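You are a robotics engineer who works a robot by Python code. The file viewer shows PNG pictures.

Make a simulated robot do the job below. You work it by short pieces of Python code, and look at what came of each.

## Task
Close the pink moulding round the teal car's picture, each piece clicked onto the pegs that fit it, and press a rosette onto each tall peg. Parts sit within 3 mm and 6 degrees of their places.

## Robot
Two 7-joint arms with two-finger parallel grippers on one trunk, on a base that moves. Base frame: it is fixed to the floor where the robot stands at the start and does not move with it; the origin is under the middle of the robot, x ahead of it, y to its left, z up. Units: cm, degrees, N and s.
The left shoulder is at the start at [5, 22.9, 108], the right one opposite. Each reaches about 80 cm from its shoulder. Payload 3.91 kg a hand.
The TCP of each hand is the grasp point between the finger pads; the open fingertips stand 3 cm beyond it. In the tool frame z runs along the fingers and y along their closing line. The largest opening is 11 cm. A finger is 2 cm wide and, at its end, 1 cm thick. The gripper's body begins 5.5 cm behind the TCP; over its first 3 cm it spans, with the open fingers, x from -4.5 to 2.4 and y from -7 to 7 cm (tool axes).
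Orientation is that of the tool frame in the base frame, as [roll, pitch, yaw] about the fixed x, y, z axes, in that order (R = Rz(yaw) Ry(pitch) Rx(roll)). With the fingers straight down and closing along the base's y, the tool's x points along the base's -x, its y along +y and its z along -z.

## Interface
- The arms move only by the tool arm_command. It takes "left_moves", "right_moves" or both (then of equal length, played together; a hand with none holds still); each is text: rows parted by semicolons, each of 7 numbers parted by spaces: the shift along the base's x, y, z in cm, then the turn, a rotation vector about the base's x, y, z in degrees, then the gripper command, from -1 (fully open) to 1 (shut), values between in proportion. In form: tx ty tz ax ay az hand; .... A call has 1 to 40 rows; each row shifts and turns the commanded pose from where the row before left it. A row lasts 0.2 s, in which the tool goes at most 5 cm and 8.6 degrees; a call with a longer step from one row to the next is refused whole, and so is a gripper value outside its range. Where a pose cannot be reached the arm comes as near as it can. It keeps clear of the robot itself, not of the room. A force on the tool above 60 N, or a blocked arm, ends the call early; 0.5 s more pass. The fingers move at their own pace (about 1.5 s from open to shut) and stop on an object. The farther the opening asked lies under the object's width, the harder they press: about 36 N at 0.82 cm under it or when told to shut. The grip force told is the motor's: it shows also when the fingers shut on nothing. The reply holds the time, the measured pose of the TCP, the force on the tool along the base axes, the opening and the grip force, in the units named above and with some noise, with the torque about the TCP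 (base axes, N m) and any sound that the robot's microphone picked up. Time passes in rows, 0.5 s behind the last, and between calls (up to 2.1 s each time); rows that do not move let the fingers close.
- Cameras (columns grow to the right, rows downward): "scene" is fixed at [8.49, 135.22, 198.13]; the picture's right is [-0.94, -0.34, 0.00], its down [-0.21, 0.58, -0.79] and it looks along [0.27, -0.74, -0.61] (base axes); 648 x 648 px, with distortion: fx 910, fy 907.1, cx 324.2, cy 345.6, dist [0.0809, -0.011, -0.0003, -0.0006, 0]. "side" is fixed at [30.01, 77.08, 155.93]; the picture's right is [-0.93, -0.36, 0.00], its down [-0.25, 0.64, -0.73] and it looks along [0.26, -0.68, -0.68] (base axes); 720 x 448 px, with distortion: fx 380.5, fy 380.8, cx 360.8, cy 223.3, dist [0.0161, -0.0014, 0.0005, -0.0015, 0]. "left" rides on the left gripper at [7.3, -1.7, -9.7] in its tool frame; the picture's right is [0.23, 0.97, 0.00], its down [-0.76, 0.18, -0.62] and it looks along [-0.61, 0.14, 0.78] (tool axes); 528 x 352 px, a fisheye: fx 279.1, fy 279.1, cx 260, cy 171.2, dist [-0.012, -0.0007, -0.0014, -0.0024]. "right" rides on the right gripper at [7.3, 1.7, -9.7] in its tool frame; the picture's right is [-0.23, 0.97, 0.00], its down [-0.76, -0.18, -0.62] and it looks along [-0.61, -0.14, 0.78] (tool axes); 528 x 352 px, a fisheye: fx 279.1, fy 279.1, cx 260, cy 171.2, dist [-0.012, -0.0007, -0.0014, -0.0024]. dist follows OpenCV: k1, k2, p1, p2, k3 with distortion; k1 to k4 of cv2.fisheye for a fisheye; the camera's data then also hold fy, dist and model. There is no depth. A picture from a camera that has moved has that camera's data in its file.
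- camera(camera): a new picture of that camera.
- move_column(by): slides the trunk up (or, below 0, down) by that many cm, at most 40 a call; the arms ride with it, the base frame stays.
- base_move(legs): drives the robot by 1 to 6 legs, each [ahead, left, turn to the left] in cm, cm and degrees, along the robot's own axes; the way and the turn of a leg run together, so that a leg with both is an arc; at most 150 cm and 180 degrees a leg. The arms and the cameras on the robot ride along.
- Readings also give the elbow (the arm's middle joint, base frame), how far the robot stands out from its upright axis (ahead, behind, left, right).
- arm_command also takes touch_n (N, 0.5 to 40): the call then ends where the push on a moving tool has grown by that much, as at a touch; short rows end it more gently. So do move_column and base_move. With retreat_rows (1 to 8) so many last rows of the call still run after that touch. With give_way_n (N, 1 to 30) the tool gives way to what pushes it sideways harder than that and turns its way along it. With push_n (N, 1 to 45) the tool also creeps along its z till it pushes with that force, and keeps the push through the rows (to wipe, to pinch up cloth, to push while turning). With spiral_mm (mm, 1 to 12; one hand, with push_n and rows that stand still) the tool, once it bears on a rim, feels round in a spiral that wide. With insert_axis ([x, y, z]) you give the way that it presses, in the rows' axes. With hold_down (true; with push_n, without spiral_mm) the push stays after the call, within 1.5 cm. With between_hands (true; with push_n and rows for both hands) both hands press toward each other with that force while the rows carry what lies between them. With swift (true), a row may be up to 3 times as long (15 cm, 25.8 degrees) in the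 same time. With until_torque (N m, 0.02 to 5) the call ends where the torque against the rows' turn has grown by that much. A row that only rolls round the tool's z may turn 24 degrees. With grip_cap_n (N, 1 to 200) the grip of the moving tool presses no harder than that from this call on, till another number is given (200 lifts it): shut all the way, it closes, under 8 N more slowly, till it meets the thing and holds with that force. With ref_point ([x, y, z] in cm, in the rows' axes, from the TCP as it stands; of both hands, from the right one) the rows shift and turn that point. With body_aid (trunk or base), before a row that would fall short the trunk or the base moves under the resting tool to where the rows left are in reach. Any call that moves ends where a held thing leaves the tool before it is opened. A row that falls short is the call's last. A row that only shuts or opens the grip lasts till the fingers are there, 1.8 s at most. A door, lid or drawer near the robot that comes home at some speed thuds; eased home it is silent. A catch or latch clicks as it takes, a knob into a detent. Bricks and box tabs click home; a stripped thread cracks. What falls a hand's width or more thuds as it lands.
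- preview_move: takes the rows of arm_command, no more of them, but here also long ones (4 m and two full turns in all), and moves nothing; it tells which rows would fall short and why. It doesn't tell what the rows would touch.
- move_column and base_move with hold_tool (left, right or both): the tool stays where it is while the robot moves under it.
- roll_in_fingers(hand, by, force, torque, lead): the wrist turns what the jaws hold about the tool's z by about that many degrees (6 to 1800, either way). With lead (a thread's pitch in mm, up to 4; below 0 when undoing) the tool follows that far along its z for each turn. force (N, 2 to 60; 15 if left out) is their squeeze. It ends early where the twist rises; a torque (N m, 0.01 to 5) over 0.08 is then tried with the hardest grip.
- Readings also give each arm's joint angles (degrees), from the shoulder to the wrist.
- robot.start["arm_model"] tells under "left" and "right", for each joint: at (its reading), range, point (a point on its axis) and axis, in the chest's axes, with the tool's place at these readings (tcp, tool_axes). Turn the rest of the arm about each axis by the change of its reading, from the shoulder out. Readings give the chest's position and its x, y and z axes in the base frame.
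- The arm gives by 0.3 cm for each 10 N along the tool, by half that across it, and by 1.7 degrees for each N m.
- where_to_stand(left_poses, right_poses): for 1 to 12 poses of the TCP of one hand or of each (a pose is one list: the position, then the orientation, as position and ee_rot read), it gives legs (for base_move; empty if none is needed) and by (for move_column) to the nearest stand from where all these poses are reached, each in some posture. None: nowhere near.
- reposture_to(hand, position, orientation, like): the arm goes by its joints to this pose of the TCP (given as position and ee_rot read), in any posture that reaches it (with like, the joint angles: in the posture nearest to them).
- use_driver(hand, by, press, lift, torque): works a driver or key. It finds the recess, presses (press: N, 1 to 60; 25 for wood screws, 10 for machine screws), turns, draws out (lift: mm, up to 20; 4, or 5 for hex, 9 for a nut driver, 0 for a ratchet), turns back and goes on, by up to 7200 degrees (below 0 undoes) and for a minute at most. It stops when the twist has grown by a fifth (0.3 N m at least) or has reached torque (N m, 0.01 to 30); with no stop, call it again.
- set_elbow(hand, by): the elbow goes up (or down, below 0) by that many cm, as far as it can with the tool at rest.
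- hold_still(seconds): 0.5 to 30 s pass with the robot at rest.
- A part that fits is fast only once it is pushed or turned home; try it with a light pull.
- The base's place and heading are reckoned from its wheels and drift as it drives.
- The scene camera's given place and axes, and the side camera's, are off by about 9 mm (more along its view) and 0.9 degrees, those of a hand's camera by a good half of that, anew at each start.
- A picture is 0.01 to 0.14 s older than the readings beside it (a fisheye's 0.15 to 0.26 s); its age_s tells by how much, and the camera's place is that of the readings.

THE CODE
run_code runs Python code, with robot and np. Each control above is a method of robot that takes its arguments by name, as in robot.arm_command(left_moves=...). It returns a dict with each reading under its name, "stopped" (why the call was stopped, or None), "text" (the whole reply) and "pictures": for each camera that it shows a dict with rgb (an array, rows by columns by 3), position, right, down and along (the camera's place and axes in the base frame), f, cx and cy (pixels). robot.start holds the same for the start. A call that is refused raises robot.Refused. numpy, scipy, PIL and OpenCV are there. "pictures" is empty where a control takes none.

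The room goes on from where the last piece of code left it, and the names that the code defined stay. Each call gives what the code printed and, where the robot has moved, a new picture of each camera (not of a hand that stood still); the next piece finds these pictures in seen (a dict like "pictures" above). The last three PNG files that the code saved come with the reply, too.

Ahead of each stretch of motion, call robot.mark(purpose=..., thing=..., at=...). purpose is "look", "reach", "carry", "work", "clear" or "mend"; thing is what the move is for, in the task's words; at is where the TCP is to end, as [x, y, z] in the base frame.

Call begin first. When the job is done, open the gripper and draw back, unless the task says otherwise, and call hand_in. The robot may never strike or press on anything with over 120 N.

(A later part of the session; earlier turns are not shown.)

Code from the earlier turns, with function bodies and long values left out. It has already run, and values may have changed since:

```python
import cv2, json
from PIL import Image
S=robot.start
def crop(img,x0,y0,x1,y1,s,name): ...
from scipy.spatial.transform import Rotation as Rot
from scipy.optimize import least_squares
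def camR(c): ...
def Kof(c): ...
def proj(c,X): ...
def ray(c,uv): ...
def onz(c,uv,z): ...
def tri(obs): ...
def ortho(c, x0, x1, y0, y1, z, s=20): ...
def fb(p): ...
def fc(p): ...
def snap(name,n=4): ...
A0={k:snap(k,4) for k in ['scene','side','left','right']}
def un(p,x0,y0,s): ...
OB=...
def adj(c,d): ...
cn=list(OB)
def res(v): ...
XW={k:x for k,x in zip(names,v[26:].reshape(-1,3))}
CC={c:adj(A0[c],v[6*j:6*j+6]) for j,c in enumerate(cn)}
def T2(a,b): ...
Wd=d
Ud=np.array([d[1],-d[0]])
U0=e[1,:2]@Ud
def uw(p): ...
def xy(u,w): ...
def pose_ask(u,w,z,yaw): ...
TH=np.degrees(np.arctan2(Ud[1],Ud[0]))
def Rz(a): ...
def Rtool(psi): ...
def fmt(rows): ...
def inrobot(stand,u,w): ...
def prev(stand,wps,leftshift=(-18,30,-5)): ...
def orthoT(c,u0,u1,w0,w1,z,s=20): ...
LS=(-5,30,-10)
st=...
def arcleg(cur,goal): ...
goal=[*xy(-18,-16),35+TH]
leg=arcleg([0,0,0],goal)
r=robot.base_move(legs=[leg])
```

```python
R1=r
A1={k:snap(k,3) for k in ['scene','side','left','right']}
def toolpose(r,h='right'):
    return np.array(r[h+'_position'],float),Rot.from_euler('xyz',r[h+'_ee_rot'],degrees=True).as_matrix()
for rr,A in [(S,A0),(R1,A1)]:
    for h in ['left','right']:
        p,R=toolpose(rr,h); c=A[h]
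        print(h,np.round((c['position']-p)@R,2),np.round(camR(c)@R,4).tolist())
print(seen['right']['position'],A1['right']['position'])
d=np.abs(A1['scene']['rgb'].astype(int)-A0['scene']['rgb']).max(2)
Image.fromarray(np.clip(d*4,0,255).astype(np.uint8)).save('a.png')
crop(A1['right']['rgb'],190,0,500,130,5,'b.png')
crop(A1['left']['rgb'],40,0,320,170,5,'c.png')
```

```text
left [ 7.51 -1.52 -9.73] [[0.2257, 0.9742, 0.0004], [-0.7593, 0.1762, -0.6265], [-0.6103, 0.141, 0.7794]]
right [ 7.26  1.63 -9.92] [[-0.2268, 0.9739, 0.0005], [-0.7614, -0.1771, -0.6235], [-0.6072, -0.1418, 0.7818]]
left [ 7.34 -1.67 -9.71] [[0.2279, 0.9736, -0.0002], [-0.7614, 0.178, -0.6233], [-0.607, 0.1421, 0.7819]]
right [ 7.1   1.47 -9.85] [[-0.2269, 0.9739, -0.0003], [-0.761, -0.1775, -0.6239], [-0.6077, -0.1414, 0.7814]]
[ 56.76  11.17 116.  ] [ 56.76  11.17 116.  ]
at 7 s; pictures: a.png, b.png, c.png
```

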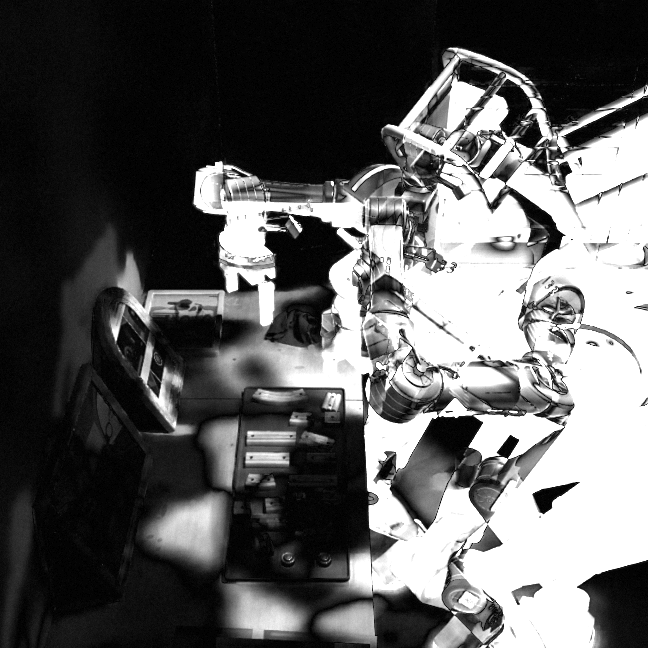

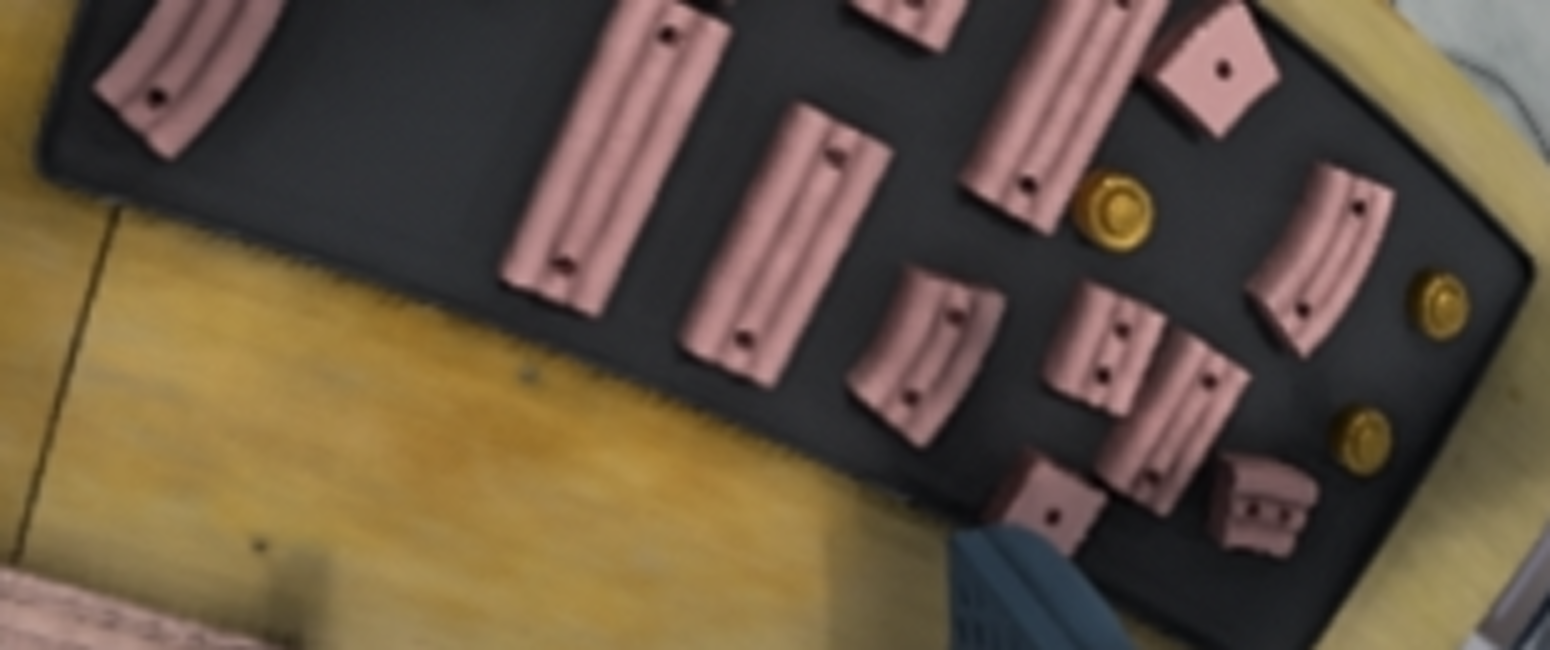

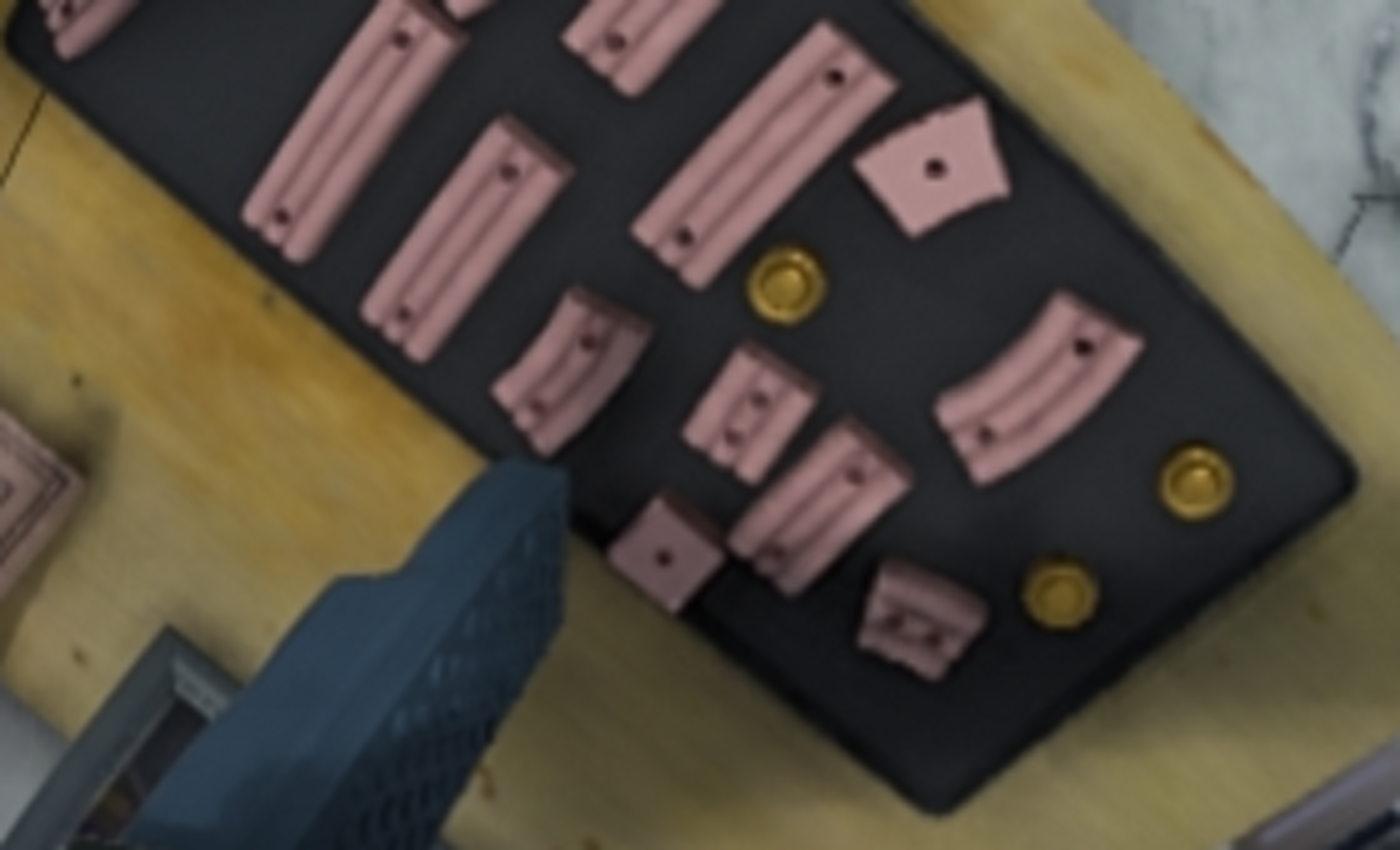

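```python
from scipy.sparse import lil_matrix
from scipy import ndimage as ndi
# nominal camera in the tool frame
NOM={'right':(np.array([7.3,1.7,-9.7]),np.array([[-0.2275,0.9738,0],[-0.7612,-0.1778,-0.6237],[-0.6073,-0.1419,0.7817]])),
     'left':(np.array([7.3,-1.7,-9.7]),np.array([[0.2275,0.9738,0],[-0.7612,0.1778,-0.6237],[-0.6073,0.1419,0.7817]]))}
for h in NOM:
    U_,_,Vt=np.linalg.svd(NOM[h][1]); NOM[h]=(NOM[h][0],U_@Vt)
def RV(d): return Rot.from_rotvec(np.radians(d)).as_matrix()
def tool_from_cam(c,h):
    R=camR(c).T@NOM[h][1]; U_,_,Vt=np.linalg.svd(R); R=U_@Vt
    return np.array(c['position'])-R@NOM[h][0],R
def toolest(r,c,h):
    p1,Ra=toolpose(r,h); p2,Rb=tool_from_cam(c,h)
    return (p1+p2)/2,Rot.from_matrix([Ra,Rb]).mean().as_matrix()
HE={'left':np.zeros(6),'right':np.zeros(6)}
def handcam(c,h,p,R,he=None):
    he=HE[h] if he is None else he
    c={k:v for k,v in c.items() if k not in('all','last')}; c['position']=p+R@(NOM[h][0]+he[:3]); M=(R@RV(he[3:])@NOM[h][1].T).T
    c['right'],c['down'],c['along']=M; return c
SH=[]  # shots
def addshot(c,name,r=None,stand=1,obs=None):
    s=dict(c={k:v for k,v in c.items() if k not in('all','last')},name=name,stand=stand,obs=obs or {},d=np.zeros(6))
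    if name in NOM:
        s['p'],s['R']=toolest(r,c,name); s['q']=r[name+'_joint angles']; s['w']=r[name+'_grip_width']
    SH.append(s); return s
DR={0:np.zeros(3),1:np.zeros(3)}; FX={'scene':np.zeros(6),'side':np.zeros(6)}
def shotpose(s,d=None,dr=None):
    d=s['d'] if d is None else d; dr=DR[s['stand']] if dr is None else dr
    Q=Rz(dr[2]); return Q@(s['p']+d[:3])+np.r_[dr[:2],0],Q@RV(d[3:])@s['R']
def shotcam(s,d=None,he=None,dr=None,fx=None):
    if s['name'] in NOM:
        p,R=shotpose(s,d,dr); return handcam(s['c'],s['name'],p,R,he)
    return adj(s['c'],FX[s['name']] if fx is None else fx)
def darkblob(img,uv,rad,it=3):
    g=img[...,0].astype(float); uv=np.array(uv,float)
    for k in range(it):
        R=int(rad*1.5+2); x0,y0=int(round(uv[0]))-R,int(round(uv[1]))-R
        if x0<0 or y0<0 or x0+2*R>=g.shape[1] or y0+2*R>=g.shape[0]: return None
        w=g[y0:y0+2*R+1,x0:x0+2*R+1]; Y,X=np.mgrid[y0:y0+2*R+1,x0:x0+2*R+1]; rr=np.hypot(X-uv[0],Y-uv[1])
        m=rr<=rad*1.35+.5; lo=w[m].min(); hi=np.median(w[(rr>rad*1.2)&(rr<=rad*1.5+2)])
        if hi-lo<15: return None
        wt=np.clip((lo+0.7*(hi-lo)-w)/(0.4*(hi-lo)),0,1)*m
        uv=np.array([(wt*X).sum(),(wt*Y).sum()])/wt.sum()
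    return uv
for c in cn: addshot(A0[c],c,S,0,{k:(np.array(v),0.6 if k[0]=='p' else 0.2) for k,v in OB[c].items()})
rt1=dict(A0=(157,97),E0=(565,264),E1=(667,34),G0=(744,340),G1=(836,155),I0=(911,398),I1=(957,317),J0=(1028,185),K0=(1223,69),L0=(1052,516),M0=(1103,376),M1=(1122,330),N0=(1154,478),N1=(1209,381),O0=(1302,310),O1=(1358,207),Q0=(1252,510),Q1=(1284,516))
lf1=dict(E0=(282,217),E1=(402,39),G0=(404,315),G1=(509,172),H0=(616,42),I0=(536,408),I1=(588,342),J0=(685,236),J1=(835,76),K0=(935,167),L0=(664,557),M0=(734,438),M1=(759,399),N0=(773,552),N1=(856,475),O0=(987,435),O1=(1084,346),Q0=(893,623),Q1=(932,638))
addshot(A1['right'],'right',R1,1,{k:(un(v,190,0,5),.2) for k,v in rt1.items()})
addshot(A1['left'],'left',R1,1,{k:(un(v,40,0,5),.2) for k,v in lf1.items()})
PT={k:x.copy() for k,x in XW.items()}; ZS={'hole':77.0,'peg':76.9}
def zgroup(k):
    if k[0] in 'ABCEFGHIJMNOQ' and len(k)==2: return 'hole'
    if k[0]=='p' and k not in('p0','p11','p24'): return 'peg'
def BA(shots=None,verbose=True):
    shots=SH if shots is None else shots
    names=sorted(k for k in PT if sum(k in s['obs'] for s in shots)>=(1 if zgroup(k) else 2)); ni={k:i for i,k in enumerate(names)}
    zs=list(ZS); sts=[k for k in DR if k!=1]
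    o={}; n=0
    for key,m in [('left',6),('right',6),('scene',6),('side',6)]+[(('dr',k),3) for k in sts]+[(('z',k),1) for k in zs]+[(('s',i),6) for i in range(len(shots))]+[('X',3*len(names))]:
        o[key]=slice(n,n+m); n+=m
    v0=np.zeros(n)
    for h in HE: v0[o[h]]=HE[h]
    for h in FX: v0[o[h]]=FX[h]
    for k in sts: v0[o['dr',k]]=DR[k]
    for k in zs: v0[o['z',k]]=ZS[k]
    for i,s in enumerate(shots): v0[o['s',i]]=s['d']
    v0[o['X']]=np.array([PT[k] for k in names]).ravel()
    pre=[]
    for s in shots:
        ks=[k for k in s['obs'] if k in ni]; pre.append((np.array([ni[k] for k in ks],int),np.array([s['obs'][k][0] for k in ks]).reshape(-1,2),np.array([s['obs'][k][1] for k in ks]),ks))
    def shotres(v,i):
        s=shots[i]; ii,uv,sg,_=pre[i]; X=v[o['X']].reshape(-1,3)
        if len(ii)==0: return np.zeros(0)
        c=shotcam(s,v[o['s',i]],v[o[s['name']]],v[o['dr',s['stand']]] if s['stand']!=1 else np.zeros(3),v[o[s['name']]])
        return ((proj(c,X[ii])-uv)/sg[:,None]).ravel()
    # linear priors
    L=[];b=[]
    def pr(idx,co,sg,val=0): row=np.zeros(n); row[idx]=np.array(co)/sg; L.append(row); b.append(val/sg)
    for h in HE:
        for j in range(6): pr([o[h].start+j],[1],.35 if j<3 else .35)
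    for h in FX:
        for j in range(6): pr([o[h].start+j],[1],.8 if j<3 else .7)
    for k in sts:
        for j in range(3): pr([o['dr',k].start+j],[1],1.0)
    for i in range(len(shots)):
        for j in range(6): pr([o['s',i].start+j],[1],.075 if j<3 else .07)
    for k in names:
        g=zgroup(k)
        if g: pr([o['X'].start+3*ni[k]+2,o['z',g].start],[1,-1],.03)
    for k in zs: pr([o['z',k].start],[1],5,ZS[k])
    L=np.array(L);b=np.array(b); v=v0.copy()
    for it in range(8):
        H=L.T@L; g=L.T@(L@v-b); cost=((L@v-b)**2).sum()
        for i,s in enumerate(shots):
            ii=pre[i][0]
            if len(ii)==0: continue
            r0=shotres(v,i); J=np.zeros((len(r0),n))
            cols=list(range(n))[o[s['name']]]
            if s['name'] in NOM:
                cols+=list(range(n))[o['s',i]]
                if s['stand']!=1: cols+=list(range(n))[o['dr',s['stand']]]
            for j in cols:
                w=v.copy(); w[j]+=1e-5; J[:,j]=(shotres(w,i)-r0)/1e-5
            for a in range(3):
                w=v.copy(); w[o['X'].start+3*ii+a]+=1e-5; dd=(shotres(w,i)-r0)/1e-5
                J[np.arange(len(r0)),np.repeat(o['X'].start+3*ii+a,2)]=dd
            wt=np.minimum(1,2.0/np.maximum(np.abs(r0),1e-9)) if it>1 else np.ones(len(r0))
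            H+=J.T@(J*wt[:,None]); g+=J.T@(r0*wt); cost+=(wt*r0**2).sum()
        v-=np.linalg.solve(H+1e-9*np.eye(n),g)
    C=np.sqrt(np.diag(np.linalg.inv(H)))
    for h in HE: HE[h]=v[o[h]].copy()
    for h in FX: FX[h]=v[o[h]].copy()
    for k in sts: DR[k]=v[o['dr',k]].copy()
    for k in zs: ZS[k]=float(v[o['z',k]][0])
    for i,s in enumerate(shots): s['d']=v[o['s',i]].copy()
    for k,x in zip(names,v[o['X']].reshape(-1,3)): PT[k]=x.copy()
    if verbose:
        print('cost',round(cost,1),'nobs',sum(2*len(p[0]) for p in pre),'right HE',np.round(HE['right'],2),'+-',np.round(C[o['right']],2))
        print('DR',{k:np.round(x,2).tolist() for k,x in DR.items()},'Z',{k:(round(ZS[k],2),round(C[o['z',k]][0],2)) for k in zs})
        for i,s in enumerate(shots):
            if len(pre[i][0])==0: continue
            e=shotres(v,i).reshape(-1,2)*pre[i][2][:,None]; m=np.hypot(*e.T)
            if verbose>1 or i>=len(shots)-3: print(i,s['name'],len(m),'rms',round(np.sqrt((m**2).mean()),2),'d',np.round(s['d'],2),[(pre[i][3][j],round(m[j],1)) for j in range(len(m)) if m[j]>3*pre[i][2][j]+.2])
BA(verbose=2)
print(HE,FX)
for p in 'ABCDEFGHIJKLMNOQ':
    a=uw(PT[p+'0']); 
    if p+'1' in PT: b=uw(PT[p+'1']); print(p,np.round((a+b)/2,1),round(np.degrees(np.arctan2(*(a-b)[::-1])),1),round(np.linalg.norm(a-b),2))
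    else: print(p,np.round(a,1),PT[p+'0'][2])
```

```text
cost 196.1 nobs 412 right HE [-0.01 -0.14  0.82  0.39  0.52  0.15] +- [0.25 0.27 0.24 0.09 0.14 0.2 ]
DR {0: [0.21, -0.1, -0.65], 1: [0.0, 0.0, 0.0]} Z {'hole': (76.7, np.float64(0.35)), 'peg': (76.54, np.float64(0.37))}
0 scene 56 rms 0.16 d [0. 0. 0. 0. 0. 0.] []
1 side 55 rms 0.19 d [0. 0. 0. 0. 0. 0.] []
2 left 27 rms 0.23 d [ 0.01 -0.01  0.    0.05 -0.01 -0.02] []
3 right 31 rms 0.21 d [-0.01  0.01 -0.01  0.01 -0.02  0.02] []
4 right 18 rms 0.23 d [ 0.02 -0.   -0.03 -0.05  0.01 -0.02] []
5 left 19 rms 0.33 d [-0.03  0.01  0.04 -0.05  0.01  0.03] [('N0', np.float64(0.9))]
{'left': array([-0.06918703,  0.36075321, -0.81514961, -0.70234275,  0.77889731, -0.49354599]), 'right': array([-0.01417041, -0.14442409,  0.82337342,  0.38999616,  0.52050534,  0.15427886])} {'scene': array([-0.06399529, -0.0333226 ,  0.23413139,  0.4678121 ,  0.75438125, -0.93220926]), 'side': array([ 0.68994764, -0.87313057, -0.17198908,  0.39941395, -0.84374674, -0.15412825])}
A [ 16.8 -12. ] -0.5 8.22
B [ 6.6 -9.8] -103.2 2.69
C [12.4 -5.3] -0.8 2.24
D [ 6.5 -5.2] 76.7250982173877
E [18.1  0.1] -0.2 7.3
F [9.3 1.1] -22.5 4.53
G [18.6  5.8] -0.5 6.14
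H [8.7 5.9] -0.6 3.31
I [19.7 11.4] -0.8 2.97
J [10.2 11.6] -0.3 6.71
K [ 6.8 15.6] 76.79199605101427
L [22.5 18. ] 76.75421235787137
M [16.7 16.9] 7.8 1.59
N [17.7 20.7] -0.6 3.84
O [ 9.8 22.7] -0.3 4.22
Q [18.6 25.9] -71.9 1.46
at 7 s; pictures: none, as the robot has not moved
```

```python
from scipy.interpolate import CubicSpline, PchipInterpolator
def g_of(w): return float(np.clip(1-w/5.5,-1,1))
def yaw_of(R): return np.degrees(np.arctan2(-R[1,0],-R[0,0]))
p_,R_=shotpose(SH[4]); CMD=dict(p=p_.copy(),psi=yaw_of(R_),g=-1.0)
def P4(u,w,z,psi): return np.r_[xy(u,w),z,psi+TH]
def plan(wps,g1=None,gspan=(0,1),vmax=4.2,amax=8.2,start=None,nmin=2,g0=None):
    pts=np.array([np.r_[CMD['p'],CMD['psi']] if start is None else start]+[np.array(w,float) for w in wps])
    seg=np.diff(pts,axis=0); L=np.maximum(np.linalg.norm(seg[:,:3],axis=1)/vmax,np.abs(seg[:,3])/amax)
    t=np.r_[0,np.cumsum(np.sqrt(np.maximum(L,1e-6)))]
    f=PchipInterpolator(t,pts) if len(pts)>2 else (lambda s: pts[0]+np.outer(s/t[-1],seg[0]))
    q=f(np.linspace(0,t[-1],800)); dq=np.diff(q,axis=0)
    s=np.r_[0,np.cumsum(np.maximum(np.maximum(np.linalg.norm(dq[:,:3],axis=1)/vmax,np.abs(dq[:,3])/amax),1e-9))]
    n=nmin
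    while True:
        k=np.arange(n); prof=np.minimum(1,np.minimum((k+.7)/2.6,(n-k-.4)/3.2))
        if prof.sum()>=s[-1]: break
        n+=1
    ss=np.r_[0,np.cumsum(prof)]/prof.sum()*s[-1]
    Q=np.array([np.interp(ss,s,q[:,j]) for j in range(4)]).T; D=np.diff(Q,axis=0)
    g0=CMD['g'] if g0 is None else g0; g1=g0 if g1 is None else g1
    fr=np.clip(((k+1)/n-gspan[0])/max(gspan[1]-gspan[0],1e-6),0,1)
    return [[*np.round(d[:3],4),0,0,round(d[3],4),g0+(g1-g0)*f_] for d,f_ in zip(D,fr)]
def brief(r):
    keys=['time_s','right_position','right_ee_rot','right_ft_force','right_wrist_torque','right_grip_width','right_finger_force','right_joint angles','right_elbow']
    print(' | '.join('%s %s'%(k.replace('right_',''),r[k]) for k in keys))
    skip=('time_s','left_','right_position','right_ee_rot','right_ft_force:','right_wrist_torque:','right_grip','right_finger','right_joint','right_elbow','trunk travel','robot x','stands out','chest')
    for l in r['text'].split('\n'):
        if not l.startswith(skip): print('   >',l)
    if abs(r['chest position'][2]-108)>.5: print('   chest',r['chest position'])
LOG=[]
def run(rows,left=None,check=True,**kw):
    global last
    args=dict(right_moves=fmt(rows))
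    if left is not None: args['left_moves']=fmt(left)
    if check:
        t=robot.preview_move(**args)['text']
        if t!='every row is in reach': raise Exception(t)
    last=robot.arm_command(**args,**kw); a=np.array(rows)
    CMD['p']=CMD['p']+a[:,:3].sum(0); CMD['psi']+=a[:,5].sum(); CMD['g']=a[-1,6]
    LOG.append((dict(CMD),{k:v for k,v in last.items() if k!='pictures'},kw)); brief(last)
    return last
def look(n=3,stand=None):
    c=snap('right',n); s=addshot(c,'right',last,STAND if stand is None else stand); s['cmd']=dict(CMD)
    return s
STAND=1
def mk(purpose,thing,at): robot.mark(purpose=purpose,thing=thing,at=[float(round(x,2)) for x in at[:3]])
T=P4(18.6,5.8,89,-0.5)
rows=plan([T],g_of(4.2),nmin=12)
ls=Rz(52.3)@np.array([-8,32,-10.])
Lr=plan([np.r_[ls,40]],-1,start=np.zeros(4),g0=-1,nmin=12)
print(len(rows),len(Lr))
mk('reach','long straight moulding piece',T)
run(rows,Lr); s=look(); print(CMD,s['p'])
crop(s['c']['rgb'],0,0,528,260,2.5,'a.png')
```

```text
12 12
time_s 10.0 | position [55.47, 25.61, 88.9] | ee_rot [-179.8, -0.2, -161.0] | ft_force [-0.5, 0.6, 1.0] | wrist_torque [0.02, 0.0, -0.04] | grip_width 4.15 | finger_force 0.1 | joint angles [92.2, 18.4, -92.6, 96.7, -87.9, 87.9, -68.7] | elbow [73.52, 1.75, 108.79]
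   > left joints allow a turn about the tool's z of: [40.0, -290.0]
   > right joints allow a turn about the tool's z of: [240.0, -100.0]
   > stops so far: 1
{'p': array([55.64593222, 25.58185881, 89.00018289]), 'psi': np.float64(18.75574627214693), 'g': np.float64(0.23636363636363633)} [55.57910039 25.59961313 88.99290009]
at 10 s; pictures: scene, right, left, side, a.png
```

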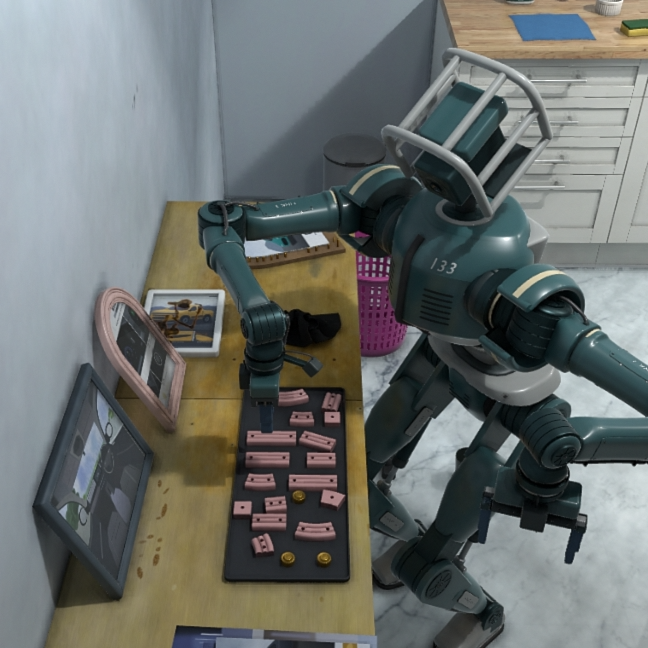

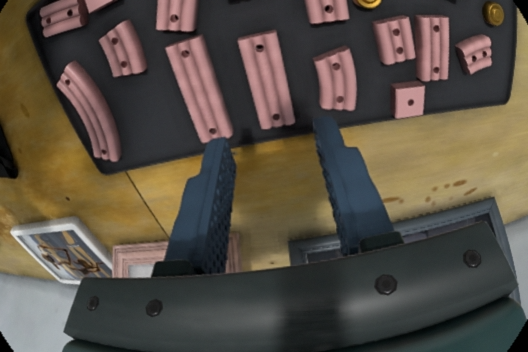

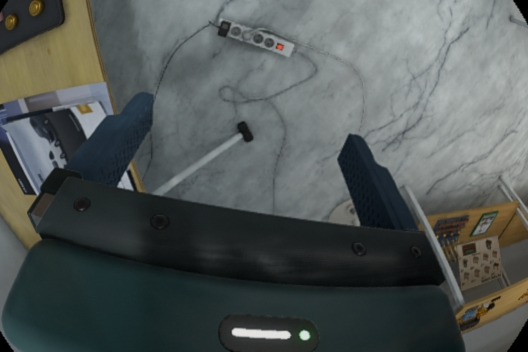

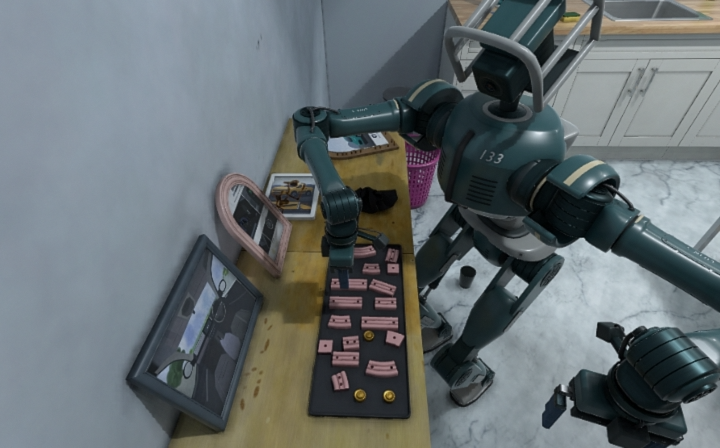

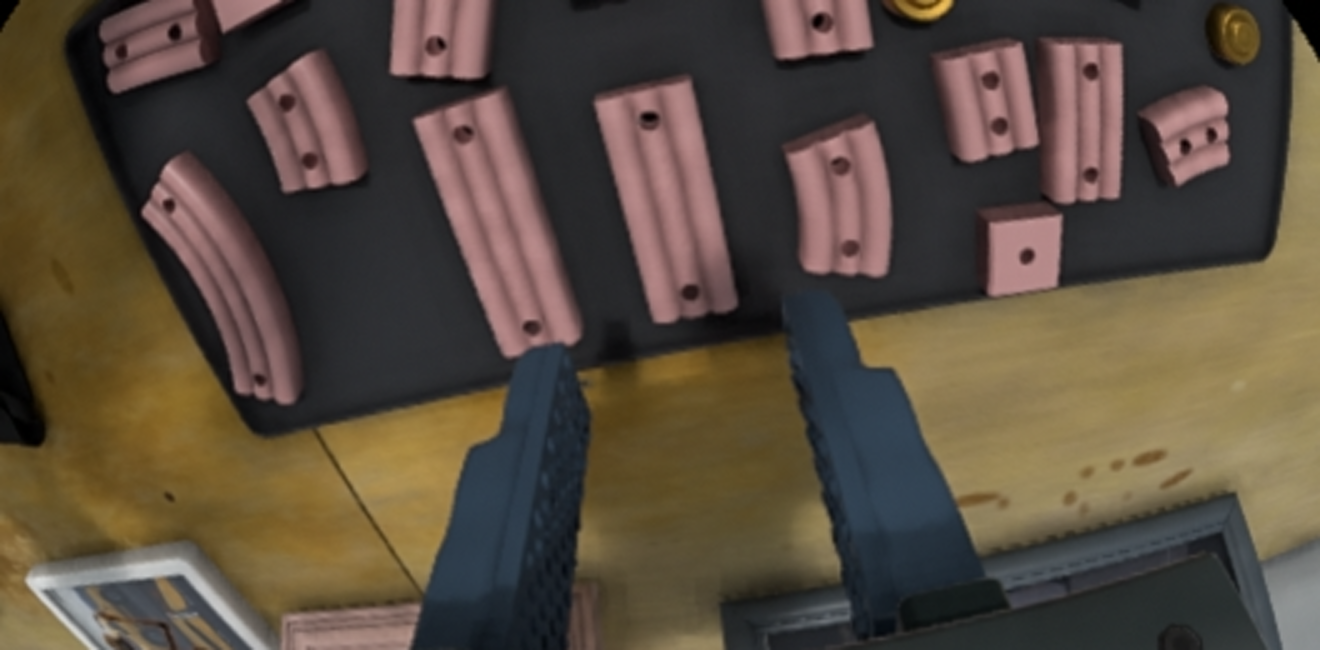

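```python
def patch(c,X,half=0.6,res=0.03,ang=0):
    n=int(round(half/res)); a=np.arange(-n,n+1)*res; I,J=np.meshgrid(a,a,indexing='ij')
    Q=Rz(ang); W=X+np.outer(-I.ravel(),Q[:,0])+np.outer(-J.ravel(),Q[:,1])
    uv=proj(c,W).astype(np.float32)
    return cv2.remap(c['rgb'].astype(np.float32),uv[:,0].reshape(I.shape),uv[:,1].reshape(I.shape),cv2.INTER_CUBIC,borderMode=cv2.BORDER_CONSTANT),W.reshape(*I.shape,3)
def samp(g,uv): return ndi.map_coordinates(g,[uv[...,1],uv[...,0]],order=3,prefilter=False,mode='nearest')
def inimg(uv,m=6): return m<uv[0]<528-m and m<uv[1]<352-m and np.hypot(uv[0]-262,uv[1]-174)<295
def fit_hole(c,X,search=0.35,rad=0.235,ax=None,g=None):
    # rim of a hole: strongest dark-to-light step on a ring in the plane through X
    if g is None: g=ndi.spline_filter(np.log(c['rgb'][...,0].astype(float)+20))
    ex,ey=(np.array([1.,0,0]),np.array([0,1.,0])) if ax is None else ax
    u0=proj(c,X)[0]; Jm=np.array([(proj(c,X+.1*e)[0]-proj(c,X-.1*e)[0])/.2 for e in(ex,ey)])
    sc_=np.sqrt(abs(np.linalg.det(Jm))); dl=max(0.9/sc_,.04)
    th=np.linspace(0,2*np.pi,32,endpoint=False); ring=np.c_[np.cos(th),np.sin(th)]
    def score(D):
        a=samp(g,u0+(D[:,None]+ring*(rad+dl))@Jm)-samp(g,u0+(D[:,None]+ring*(rad-dl))@Jm)
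        return (np.sign(a)*np.sqrt(np.abs(a)+.02)).mean(1)
    best=np.zeros(2)
    for h,st in[(search,.03),(.04,.005)]:
        a=np.arange(-h,h+1e-9,st); D=best+np.stack(np.meshgrid(a,a),-1).reshape(-1,2); sc2=score(D); best=D[sc2.argmax()]
    return u0+best@Jm,sc2.max(),best
GONE=set()
def holes(s,search=0.35,thr=0.42,keys=None,show=None):
    c=shotcam(s); g=ndi.spline_filter(np.log(c['rgb'][...,0].astype(float)+20)); out={}
    for k in (keys or [k for k in PT if k[0].isupper() and k[0]!='R' and k[0] not in GONE]):
        u=proj(c,PT[k])[0]
        if not inimg(u): continue
        uv,sc_,d=fit_hole(c,PT[k],search,g=g)
        if sc_>thr: s['obs'][k]=(uv,.25); out[k]=(round(sc_,2),np.round(d,2).tolist())
        else: s['obs'].pop(k,None)
    return out
def draw(s,name,box=(0,0,528,260),z=3,extra=None):
    x0,y0,x1,y1=box; im=cv2.resize(s['c']['rgb'][y0:y1,x0:x1],None,fx=z,fy=z,interpolation=cv2.INTER_CUBIC)
    f=lambda uv:(int(round(((uv[0]-x0+.5)*z-.5)*8)),int(round(((uv[1]-y0+.5)*z-.5)*8)))
    for k,(uv,_) in s['obs'].items():
        cv2.circle(im,f(uv),10,(0,255,0),-1,cv2.LINE_AA,3); cv2.putText(im,k,(f(uv)[0]//8+8,f(uv)[1]//8-8),0,.45,(255,255,0),1,cv2.LINE_AA)
    for uv in (extra if extra is not None else []): cv2.circle(im,f(uv),10,(0,255,255),-1,cv2.LINE_AA,3)
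    Image.fromarray(im).save(name)
print(holes(s,0.6)); draw(s,'a.png',(0,0,528,190))
BA()
c=shotcam(s)
crop(s['c']['rgb'],150,0,370,150,6,'b.png')
```

```text
{'A0': (np.float64(0.79), [0.22, 0.23]), 'A1': (np.float64(0.85), [0.2, 0.21]), 'B0': (np.float64(0.74), [0.22, 0.15]), 'B1': (np.float64(0.99), [0.2, 0.17]), 'C0': (np.float64(0.68), [0.16, 0.21]), 'C1': (np.float64(0.69), [0.18, 0.21]), 'E0': (np.float64(0.74), [0.16, 0.21]), 'E1': (np.float64(0.59), [0.14, 0.28]), 'F0': (np.float64(0.62), [0.12, 0.27]), 'G0': (np.float64(0.74), [0.14, 0.27]), 'G1': (np.float64(0.8), [0.06, 0.26]), 'I0': (np.float64(0.58), [0.1, 0.3]), 'I1': (np.float64(0.57), [0.11, 0.27]), 'J0': (np.float64(0.79), [0.12, 0.11]), 'L0': (np.float64(0.81), [0.1, 0.33]), 'M0': (np.float64(0.69), [0.12, 0.29]), 'M1': (np.float64(0.68), [0.14, 0.27]), 'N0': (np.float64(0.76), [0.06, 0.27]), 'N1': (np.float64(0.75), [0.12, 0.29]), 'Q0': (np.float64(0.95), [0.03, 0.32]), 'Q1': (np.float64(0.88), [0.03, 0.34])}
cost 249.0 nobs 454 right HE [-0.11 -0.38  0.85  0.38  0.46  0.21] +- [0.17 0.16 0.24 0.07 0.11 0.18]
DR {0: [0.36, 0.05, -0.57], 1: [0.0, 0.0, 0.0]} Z {'hole': (76.68, np.float64(0.28)), 'peg': (76.56, np.float64(0.31))}
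4 right 18 rms 0.24 d [ 0.03  0.03 -0.   -0.03 -0.    0.04] []
5 left 19 rms 0.35 d [-0.02  0.02  0.04 -0.04  0.01  0.05] [('N0', np.float64(0.9))]
6 right 21 rms 0.41 d [-0.02 -0.04 -0.04 -0.01  0.01 -0.08] [('J0', np.float64(1.5))]
at 10 s; pictures: a.png, b.png
```

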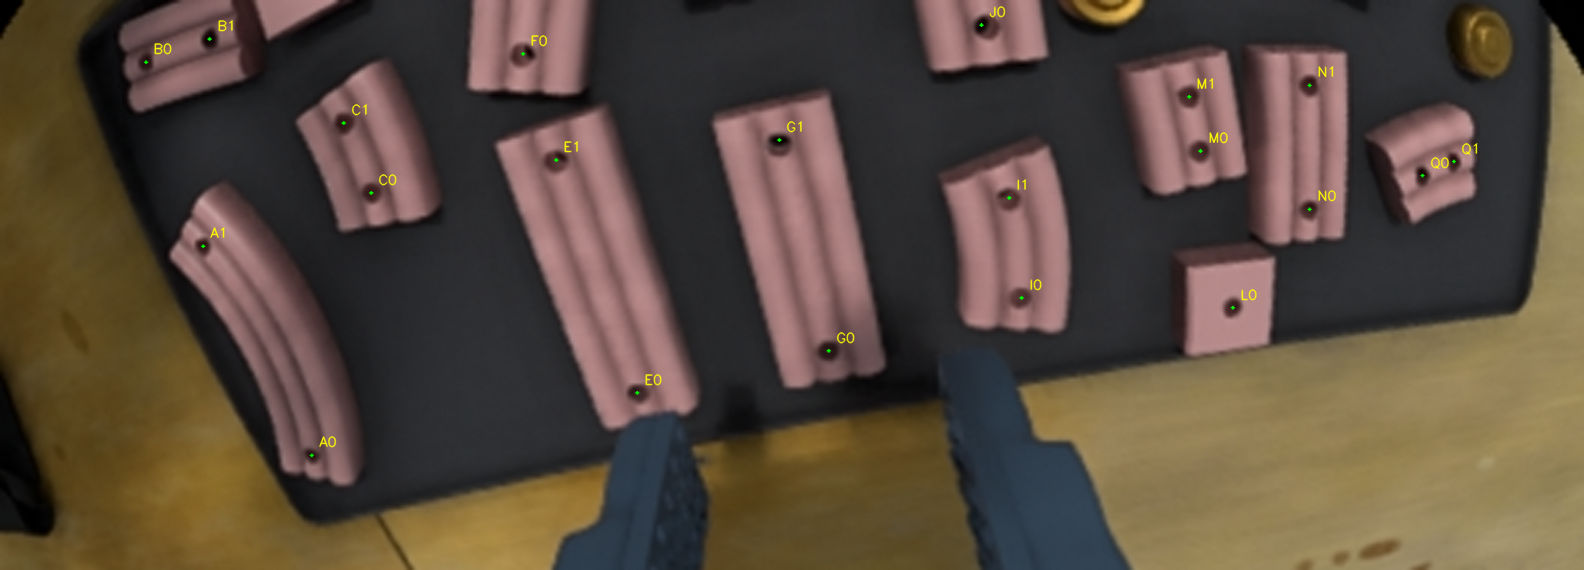

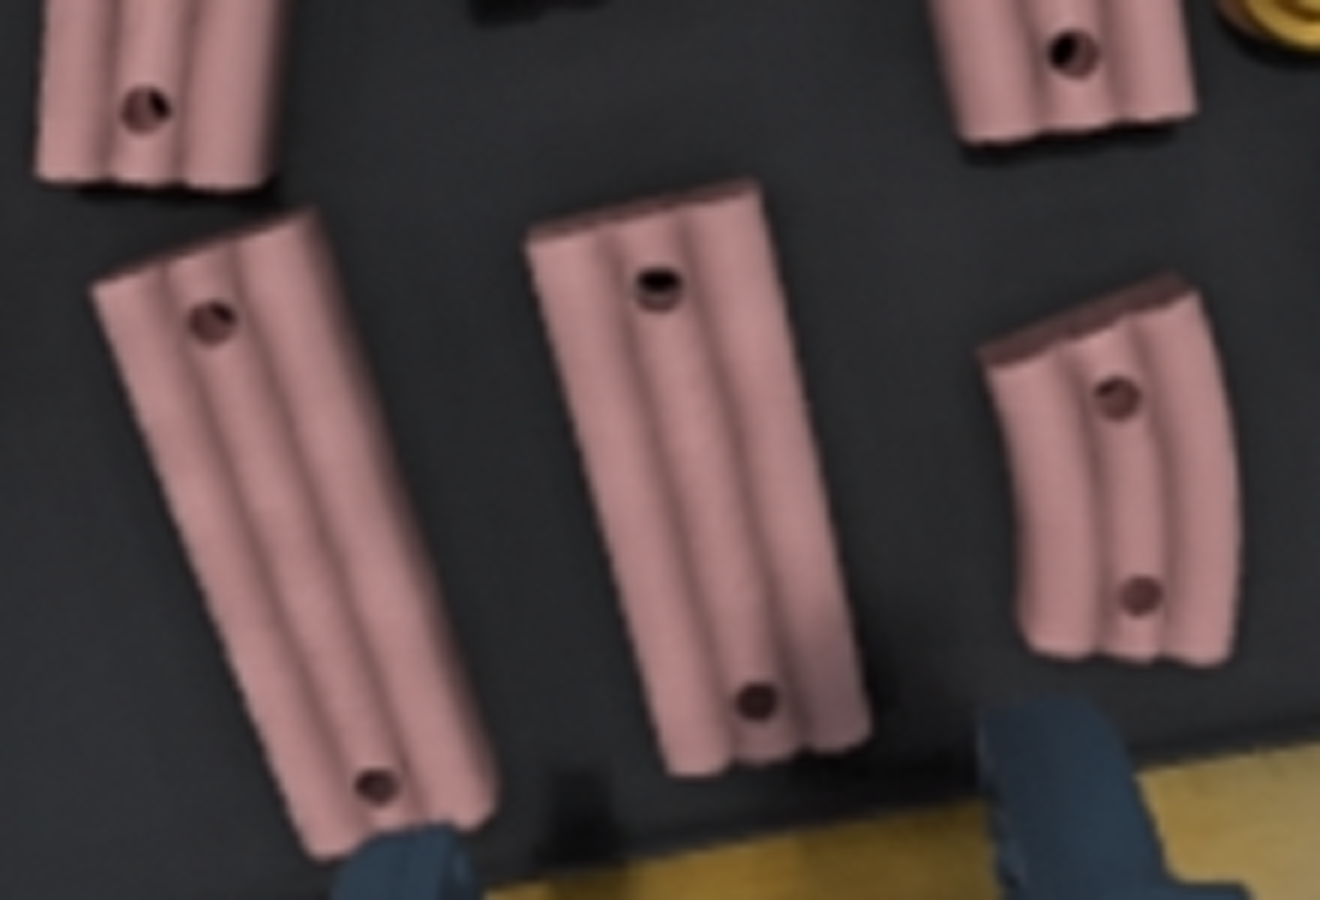

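```python
def enh(img,x0,y0,x1,y1,z,pts=()):
    c=cv2.resize(img[y0:y1,x0:x1],None,fx=z,fy=z,interpolation=cv2.INTER_CUBIC)
    c=(255*np.clip(c/160.,0,1)**.7).astype(np.uint8)
    for uv in pts: cv2.circle(c,(int((uv[0]-x0+.5)*z-.5),int((uv[1]-y0+.5)*z-.5)),3,(255,0,0),-1)
    return c
def toolcam(c): return handcam(c,'right',np.zeros(3),np.eye(3))
tc=toolcam(s['c'])
def tips(w): return proj(tc,[(x,sg*(w/2+t),3) for sg in(-1,1) for x in(-1,1) for t in(0,1)])
a=np.hstack([enh(A0['right']['rgb'],130,135,200,215,9,tips(11.02)),enh(A0['right']['rgb'],365,85,435,165,9,tips(11.02))])
b=np.hstack([enh(s['c']['rgb'],180,125,250,205,9,tips(4.15)),enh(s['c']['rgb'],300,100,370,180,9,tips(4.15))])
Image.fromarray(np.vstack([a,b])).save('a.png')
```

```text
at 10 s; pictures: a.png
```

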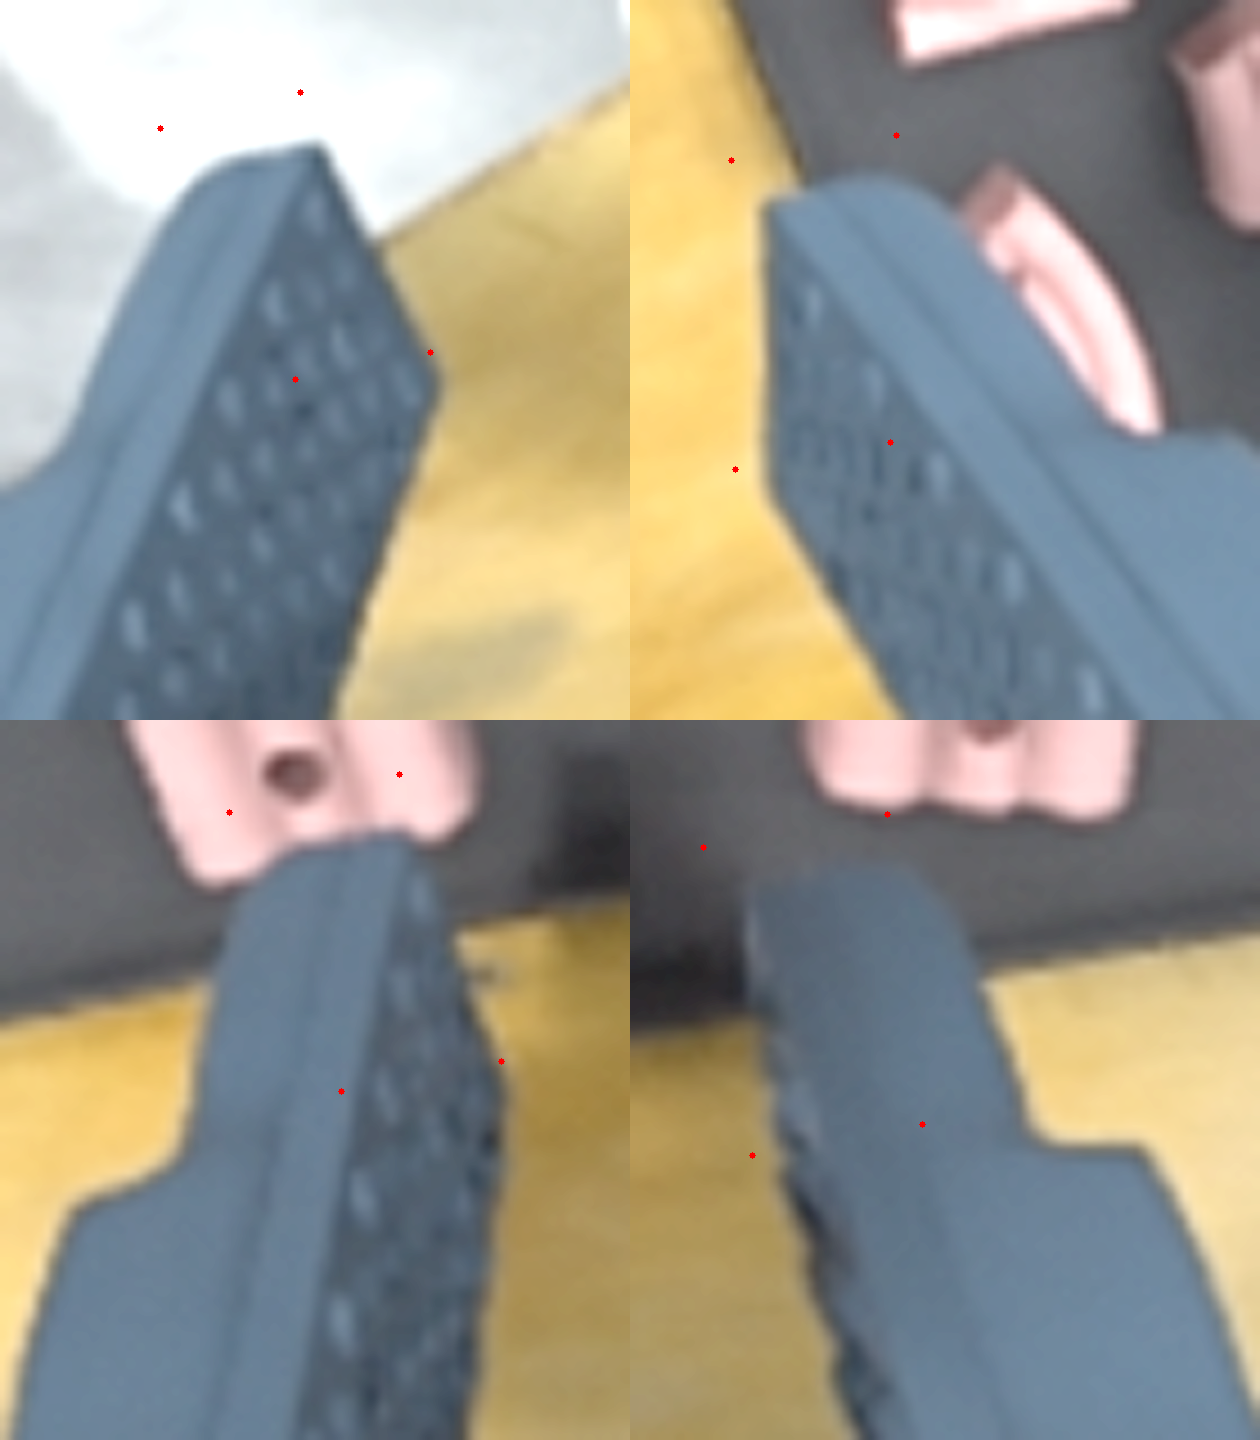

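```python
TIP=[((1,-5.51),un((321,141),130,135,9)),((-1,-5.51),un((444,385),130,135,9)),((1,5.51),un((131,203),365,85,9)),((-1,5.51),un((134,492),365,85,9)),
     ((1,-2.09),un((402,111),180,125,9)),((-1,-2.09),un((511,375),180,125,9)),((1,2.09),un((115,166),300,100,9))]
def tipres(he,a=0.9,z=3.0):
    c=handcam(s['c'],'right',np.zeros(3),np.eye(3),he)
    return (proj(c,[(x*a,y,z) for (x,y),_ in TIP])-np.array([u for _,u in TIP])).ravel()
f=lambda v: np.r_[tipres(np.r_[v[:3],v[4:7]],v[3])/.3,(v[4:7]-HE['right'][3:])/.15]
so=least_squares(f,np.r_[HE['right'][:3],.9,HE['right'][3:]]); print(np.round(so.x,2),np.round(so.fun*.3,2))
```

```text
[ 0.   -0.45  1.11  0.94  0.34  0.43  0.48] [-0.73  0.09 -0.47  0.12  0.24 -0.13  0.12  0.15  1.6  -0.81  0.36 -0.18 -1.22  0.76 -0.08 -0.05  0.55]
at 10 s; pictures: none, as the robot has not moved
```

```python
def tipres(he,a=0.9,o=0,z=3.0):
    c=handcam(s['c'],'right',np.zeros(3),np.eye(3),he)
    return (proj(c,[(x*a,y+np.sign(y)*o,z) for (x,y),_ in TIP])-np.array([u for _,u in TIP])).ravel()
f=lambda v: np.r_[tipres(np.r_[v[:3],v[5:8]],v[3],v[4])/.4,(v[5:8]-HE['right'][3:])/.15]
so=least_squares(f,np.r_[HE['right'][:3],.9,0,HE['right'][3:]]); print(np.round(so.x,2),np.round(so.fun*.4,2), np.sqrt(np.diag(np.linalg.inv(so.jac.T@so.jac))))
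def fit_hole(c,X,search=0.35,rad=0.285,ax=None,g=None):
    if g is None: g=ndi.spline_filter(c['rgb'][...,0].astype(float))
    ex,ey=(np.array([1.,0,0]),np.array([0,1.,0])) if ax is None else ax
    u0=proj(c,X)[0]; Jm=np.array([(proj(c,X+.1*e)[0]-proj(c,X-.1*e)[0])/.2 for e in(ex,ey)])
    sc_=np.sqrt(abs(np.linalg.det(Jm))); dl=max(0.8/sc_,.035)
    th=np.linspace(0,2*np.pi,40,endpoint=False); ring=np.c_[np.cos(th),np.sin(th)]
    hi=np.percentile(samp(g,u0+np.r_[ring*.5,ring*.7]@Jm),70)
    def score(D):
        a=(np.clip(samp(g,u0+(D[:,None]+ring*(rad+dl))@Jm)/hi,.55,1.2)-np.clip(samp(g,u0+(D[:,None]+ring*(rad-dl))@Jm)/hi,.55,1.2))
        return (np.sign(a)*np.sqrt(np.abs(a)+.01)).mean(1)
    best=np.zeros(2)
    for h,st in[(search,.03),(.04,.004)]:
        a=np.arange(-h,h+1e-9,st); D=best+np.stack(np.meshgrid(a,a),-1).reshape(-1,2); sc2=score(D); best=D[sc2.argmax()]
    return u0+best@Jm,sc2.max(),best
def holes(s,search=0.35,thr=0.3,keys=None,sg=.25):
    c=shotcam(s); g=ndi.spline_filter(c['rgb'][...,0].astype(float)); out={}
    for k in (keys or [k for k in PT if k[0].isupper() and k[0]!='R' and k[0] not in GONE]):
        u=proj(c,PT[k])[0]
        if not inimg(u): continue
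        uv,sc_,d=fit_hole(c,PT[k],search,g=g)
        if sc_>thr: s['obs'][k]=(uv,sg); out[k]=(float(round(sc_,2)),np.round(d,2).tolist())
        else: s['obs'].pop(k,None)
    return out
for t in SH[2:]:
    print(holes(t,0.2,thr=0.1,keys=[k for k in t['obs'] if k[0].isupper()]))
BA(verbose=2)
```

```text
[ 0.18 -0.44  0.82  0.96  0.12  0.31  0.45  0.45] [-0.22 -0.06 -0.   -0.   -0.02 -0.05 -0.14  0.21  0.61 -0.6  -0.6  -0.01  0.26  0.5  -0.19 -0.02  0.64] [0.04903494 0.03852157 0.06274194 0.01057832 0.02145516 0.12868541 0.14909024 0.10163673]
{'A0': (0.56, [0.01, 0.01]), 'A1': (0.61, [0.04, -0.0]), 'B0': (0.56, [0.07, 0.01]), 'B1': (0.56, [0.01, -0.02]), 'C0': (0.52, [0.02, -0.01]), 'C1': (0.51, [0.04, -0.05]), 'D0': (0.62, [0.02, -0.02]), 'E0': (0.58, [0.02, 0.11]), 'E1': (0.53, [0.02, 0.05]), 'F0': (0.53, [0.04, -0.02]), 'F1': (0.54, [0.04, 0.06]), 'G0': (0.56, [0.01, -0.08]), 'G1': (0.61, [0.04, 0.02]), 'H0': (0.56, [0.01, -0.05]), 'H1': (0.58, [0.0, 0.04]), 'I0': (0.56, [-0.06, -0.03]), 'I1': (0.53, [-0.02, 0.06]), 'J0': (0.55, [0.01, 0.06]), 'J1': (0.57, [0.01, 0.04]), 'K0': (0.6, [0.02, 0.03]), 'M1': (0.57, [-0.04, 0.06]), 'N1': (0.6, [0.02, -0.0]), 'O0': (0.59, [0.01, 0.03]), 'O1': (0.61, [0.02, -0.01]), 'Q0': (0.56, [-0.14, -0.04]), 'Q1': (0.59, [-0.12, 0.01])}
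{'B0': (0.57, [0.02, -0.02]), 'B1': (0.57, [0.04, 0.01]), 'C0': (0.62, [-0.02, 0.07]), 'C1': (0.58, [-0.0, 0.0]), 'D0': (0.62, [0.02, -0.0]), 'E0': (0.57, [0.02, 0.0]), 'E1': (0.61, [0.06, 0.13]), 'F0': (0.58, [0.02, 0.02]), 'F1': (0.61, [-0.0, 0.01]), 'G0': (0.61, [0.01, -0.05]), 'G1': (0.61, [0.07, -0.04]), 'H0': (0.61, [0.01, 0.05]), 'H1': (0.61, [0.0, -0.0]), 'I0': (0.62, [-0.02, -0.08]), 'I1': (0.62, [0.01, 0.02]), 'J0': (0.63, [-0.02, 0.14]), 'J1': (0.61, [0.03, 0.01]), 'K0': (0.64, [-0.0, 0.04]), 'M1': (0.6, [-0.02, -0.03])}
{'A0': (0.57, [0.02, 0.02]), 'E0': (0.5, [0.0, -0.02]), 'E1': (0.58, [0.02, -0.01]), 'G0': (0.57, [-0.01, 0.01]), 'G1': (0.56, [0.06, 0.03]), 'I0': (0.58, [-0.02, -0.01]), 'I1': (0.54, [0.03, 0.02]), 'J0': (0.55, [-0.01, 0.04]), 'K0': (0.62, [0.02, 0.01]), 'L0': (0.61, [-0.01, 0.01]), 'M0': (0.55, [0.01, -0.01]), 'M1': (0.59, [0.0, 0.03]), 'N0': (0.54, [0.01, -0.02]), 'N1': (0.57, [-0.01, 0.03]), 'O0': (0.56, [0.02, -0.02]), 'O1': (0.56, [0.0, 0.03]), 'Q0': (0.58, [0.01, 0.03]), 'Q1': (0.56, [-0.04, 0.0])}
{'E0': (0.59, [0.0, 0.02]), 'E1': (0.58, [0.02, 0.01]), 'G0': (0.56, [-0.04, -0.03]), 'G1': (0.57, [0.04, -0.02]), 'H0': (0.57, [-0.01, 0.01]), 'I0': (0.49, [-0.03, -0.01]), 'I1': (0.55, [0.09, -0.04]), 'J0': (0.58, [-0.01, 0.01]), 'J1': (0.61, [0.0, 0.03]), 'K0': (0.6, [0.01, 0.01]), 'L0': (0.62, [0.0, 0.0]), 'M0': (0.54, [0.03, -0.03]), 'M1': (0.53, [-0.01, -0.01]), 'N0': (0.44, [-0.01, 0.01]), 'N1': (0.54, [-0.0, 0.03]), 'O0': (0.56, [-0.01, -0.01]), 'O1': (0.55, [0.02, 0.01]), 'Q0': (0.53, [0.06, 0.03]), 'Q1': (0.56, [0.07, 0.06])}
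{'A0': (0.54, [0.05, -0.0]), 'A1': (0.54, [0.01, -0.0]), 'B0': (0.54, [0.02, -0.01]), 'B1': (0.49, [0.02, 0.0]), 'C0': (0.54, [-0.0, 0.01]), 'C1': (0.54, [0.01, 0.02]), 'E0': (0.54, [0.01, -0.01]), 'E1': (0.5, [0.02, 0.03]), 'F0': (0.51, [0.01, 0.02]), 'G0': (0.47, [0.0, -0.01]), 'G1': (0.51, [0.07, 0.02]), 'I0': (0.53, [-0.0, 0.01]), 'I1': (0.53, [0.02, -0.0]), 'J0': (0.48, [0.04, 0.01]), 'L0': (0.56, [0.01, 0.01]), 'M0': (0.53, [0.04, -0.01]), 'M1': (0.54, [0.03, -0.01]), 'N0': (0.54, [0.01, -0.02]), 'N1': (0.53, [0.04, -0.0]), 'Q0': (0.51, [-0.0, 0.01]), 'Q1': (0.55, [0.0, 0.03])}
cost 146.8 nobs 454 right HE [-0.09 -0.36  0.79  0.39  0.39  0.21] +- [0.17 0.16 0.24 0.07 0.11 0.18]
DR {0: [0.29, 0.17, -0.71], 1: [0.0, 0.0, 0.0]} Z {'hole': (76.74, np.float64(0.28)), 'peg': (76.5, np.float64(0.31))}
0 scene 56 rms 0.15 d [0. 0. 0. 0. 0. 0.] []
1 side 55 rms 0.2 d [0. 0. 0. 0. 0. 0.] []
2 left 27 rms 0.25 d [ 0.   -0.01  0.    0.06 -0.   -0.05] []
3 right 31 rms 0.22 d [-0.    0.01  0.01  0.01 -0.01  0.05] []
4 right 18 rms 0.16 d [ 0.02  0.03 -0.02 -0.01 -0.02  0.01] []
5 left 19 rms 0.22 d [-0.01  0.01  0.03 -0.04 -0.01  0.07] []
6 right 21 rms 0.15 d [-0.02 -0.04 -0.03  0.    0.02 -0.06] []
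at 10 s; pictures: none, as the robot has not moved
```

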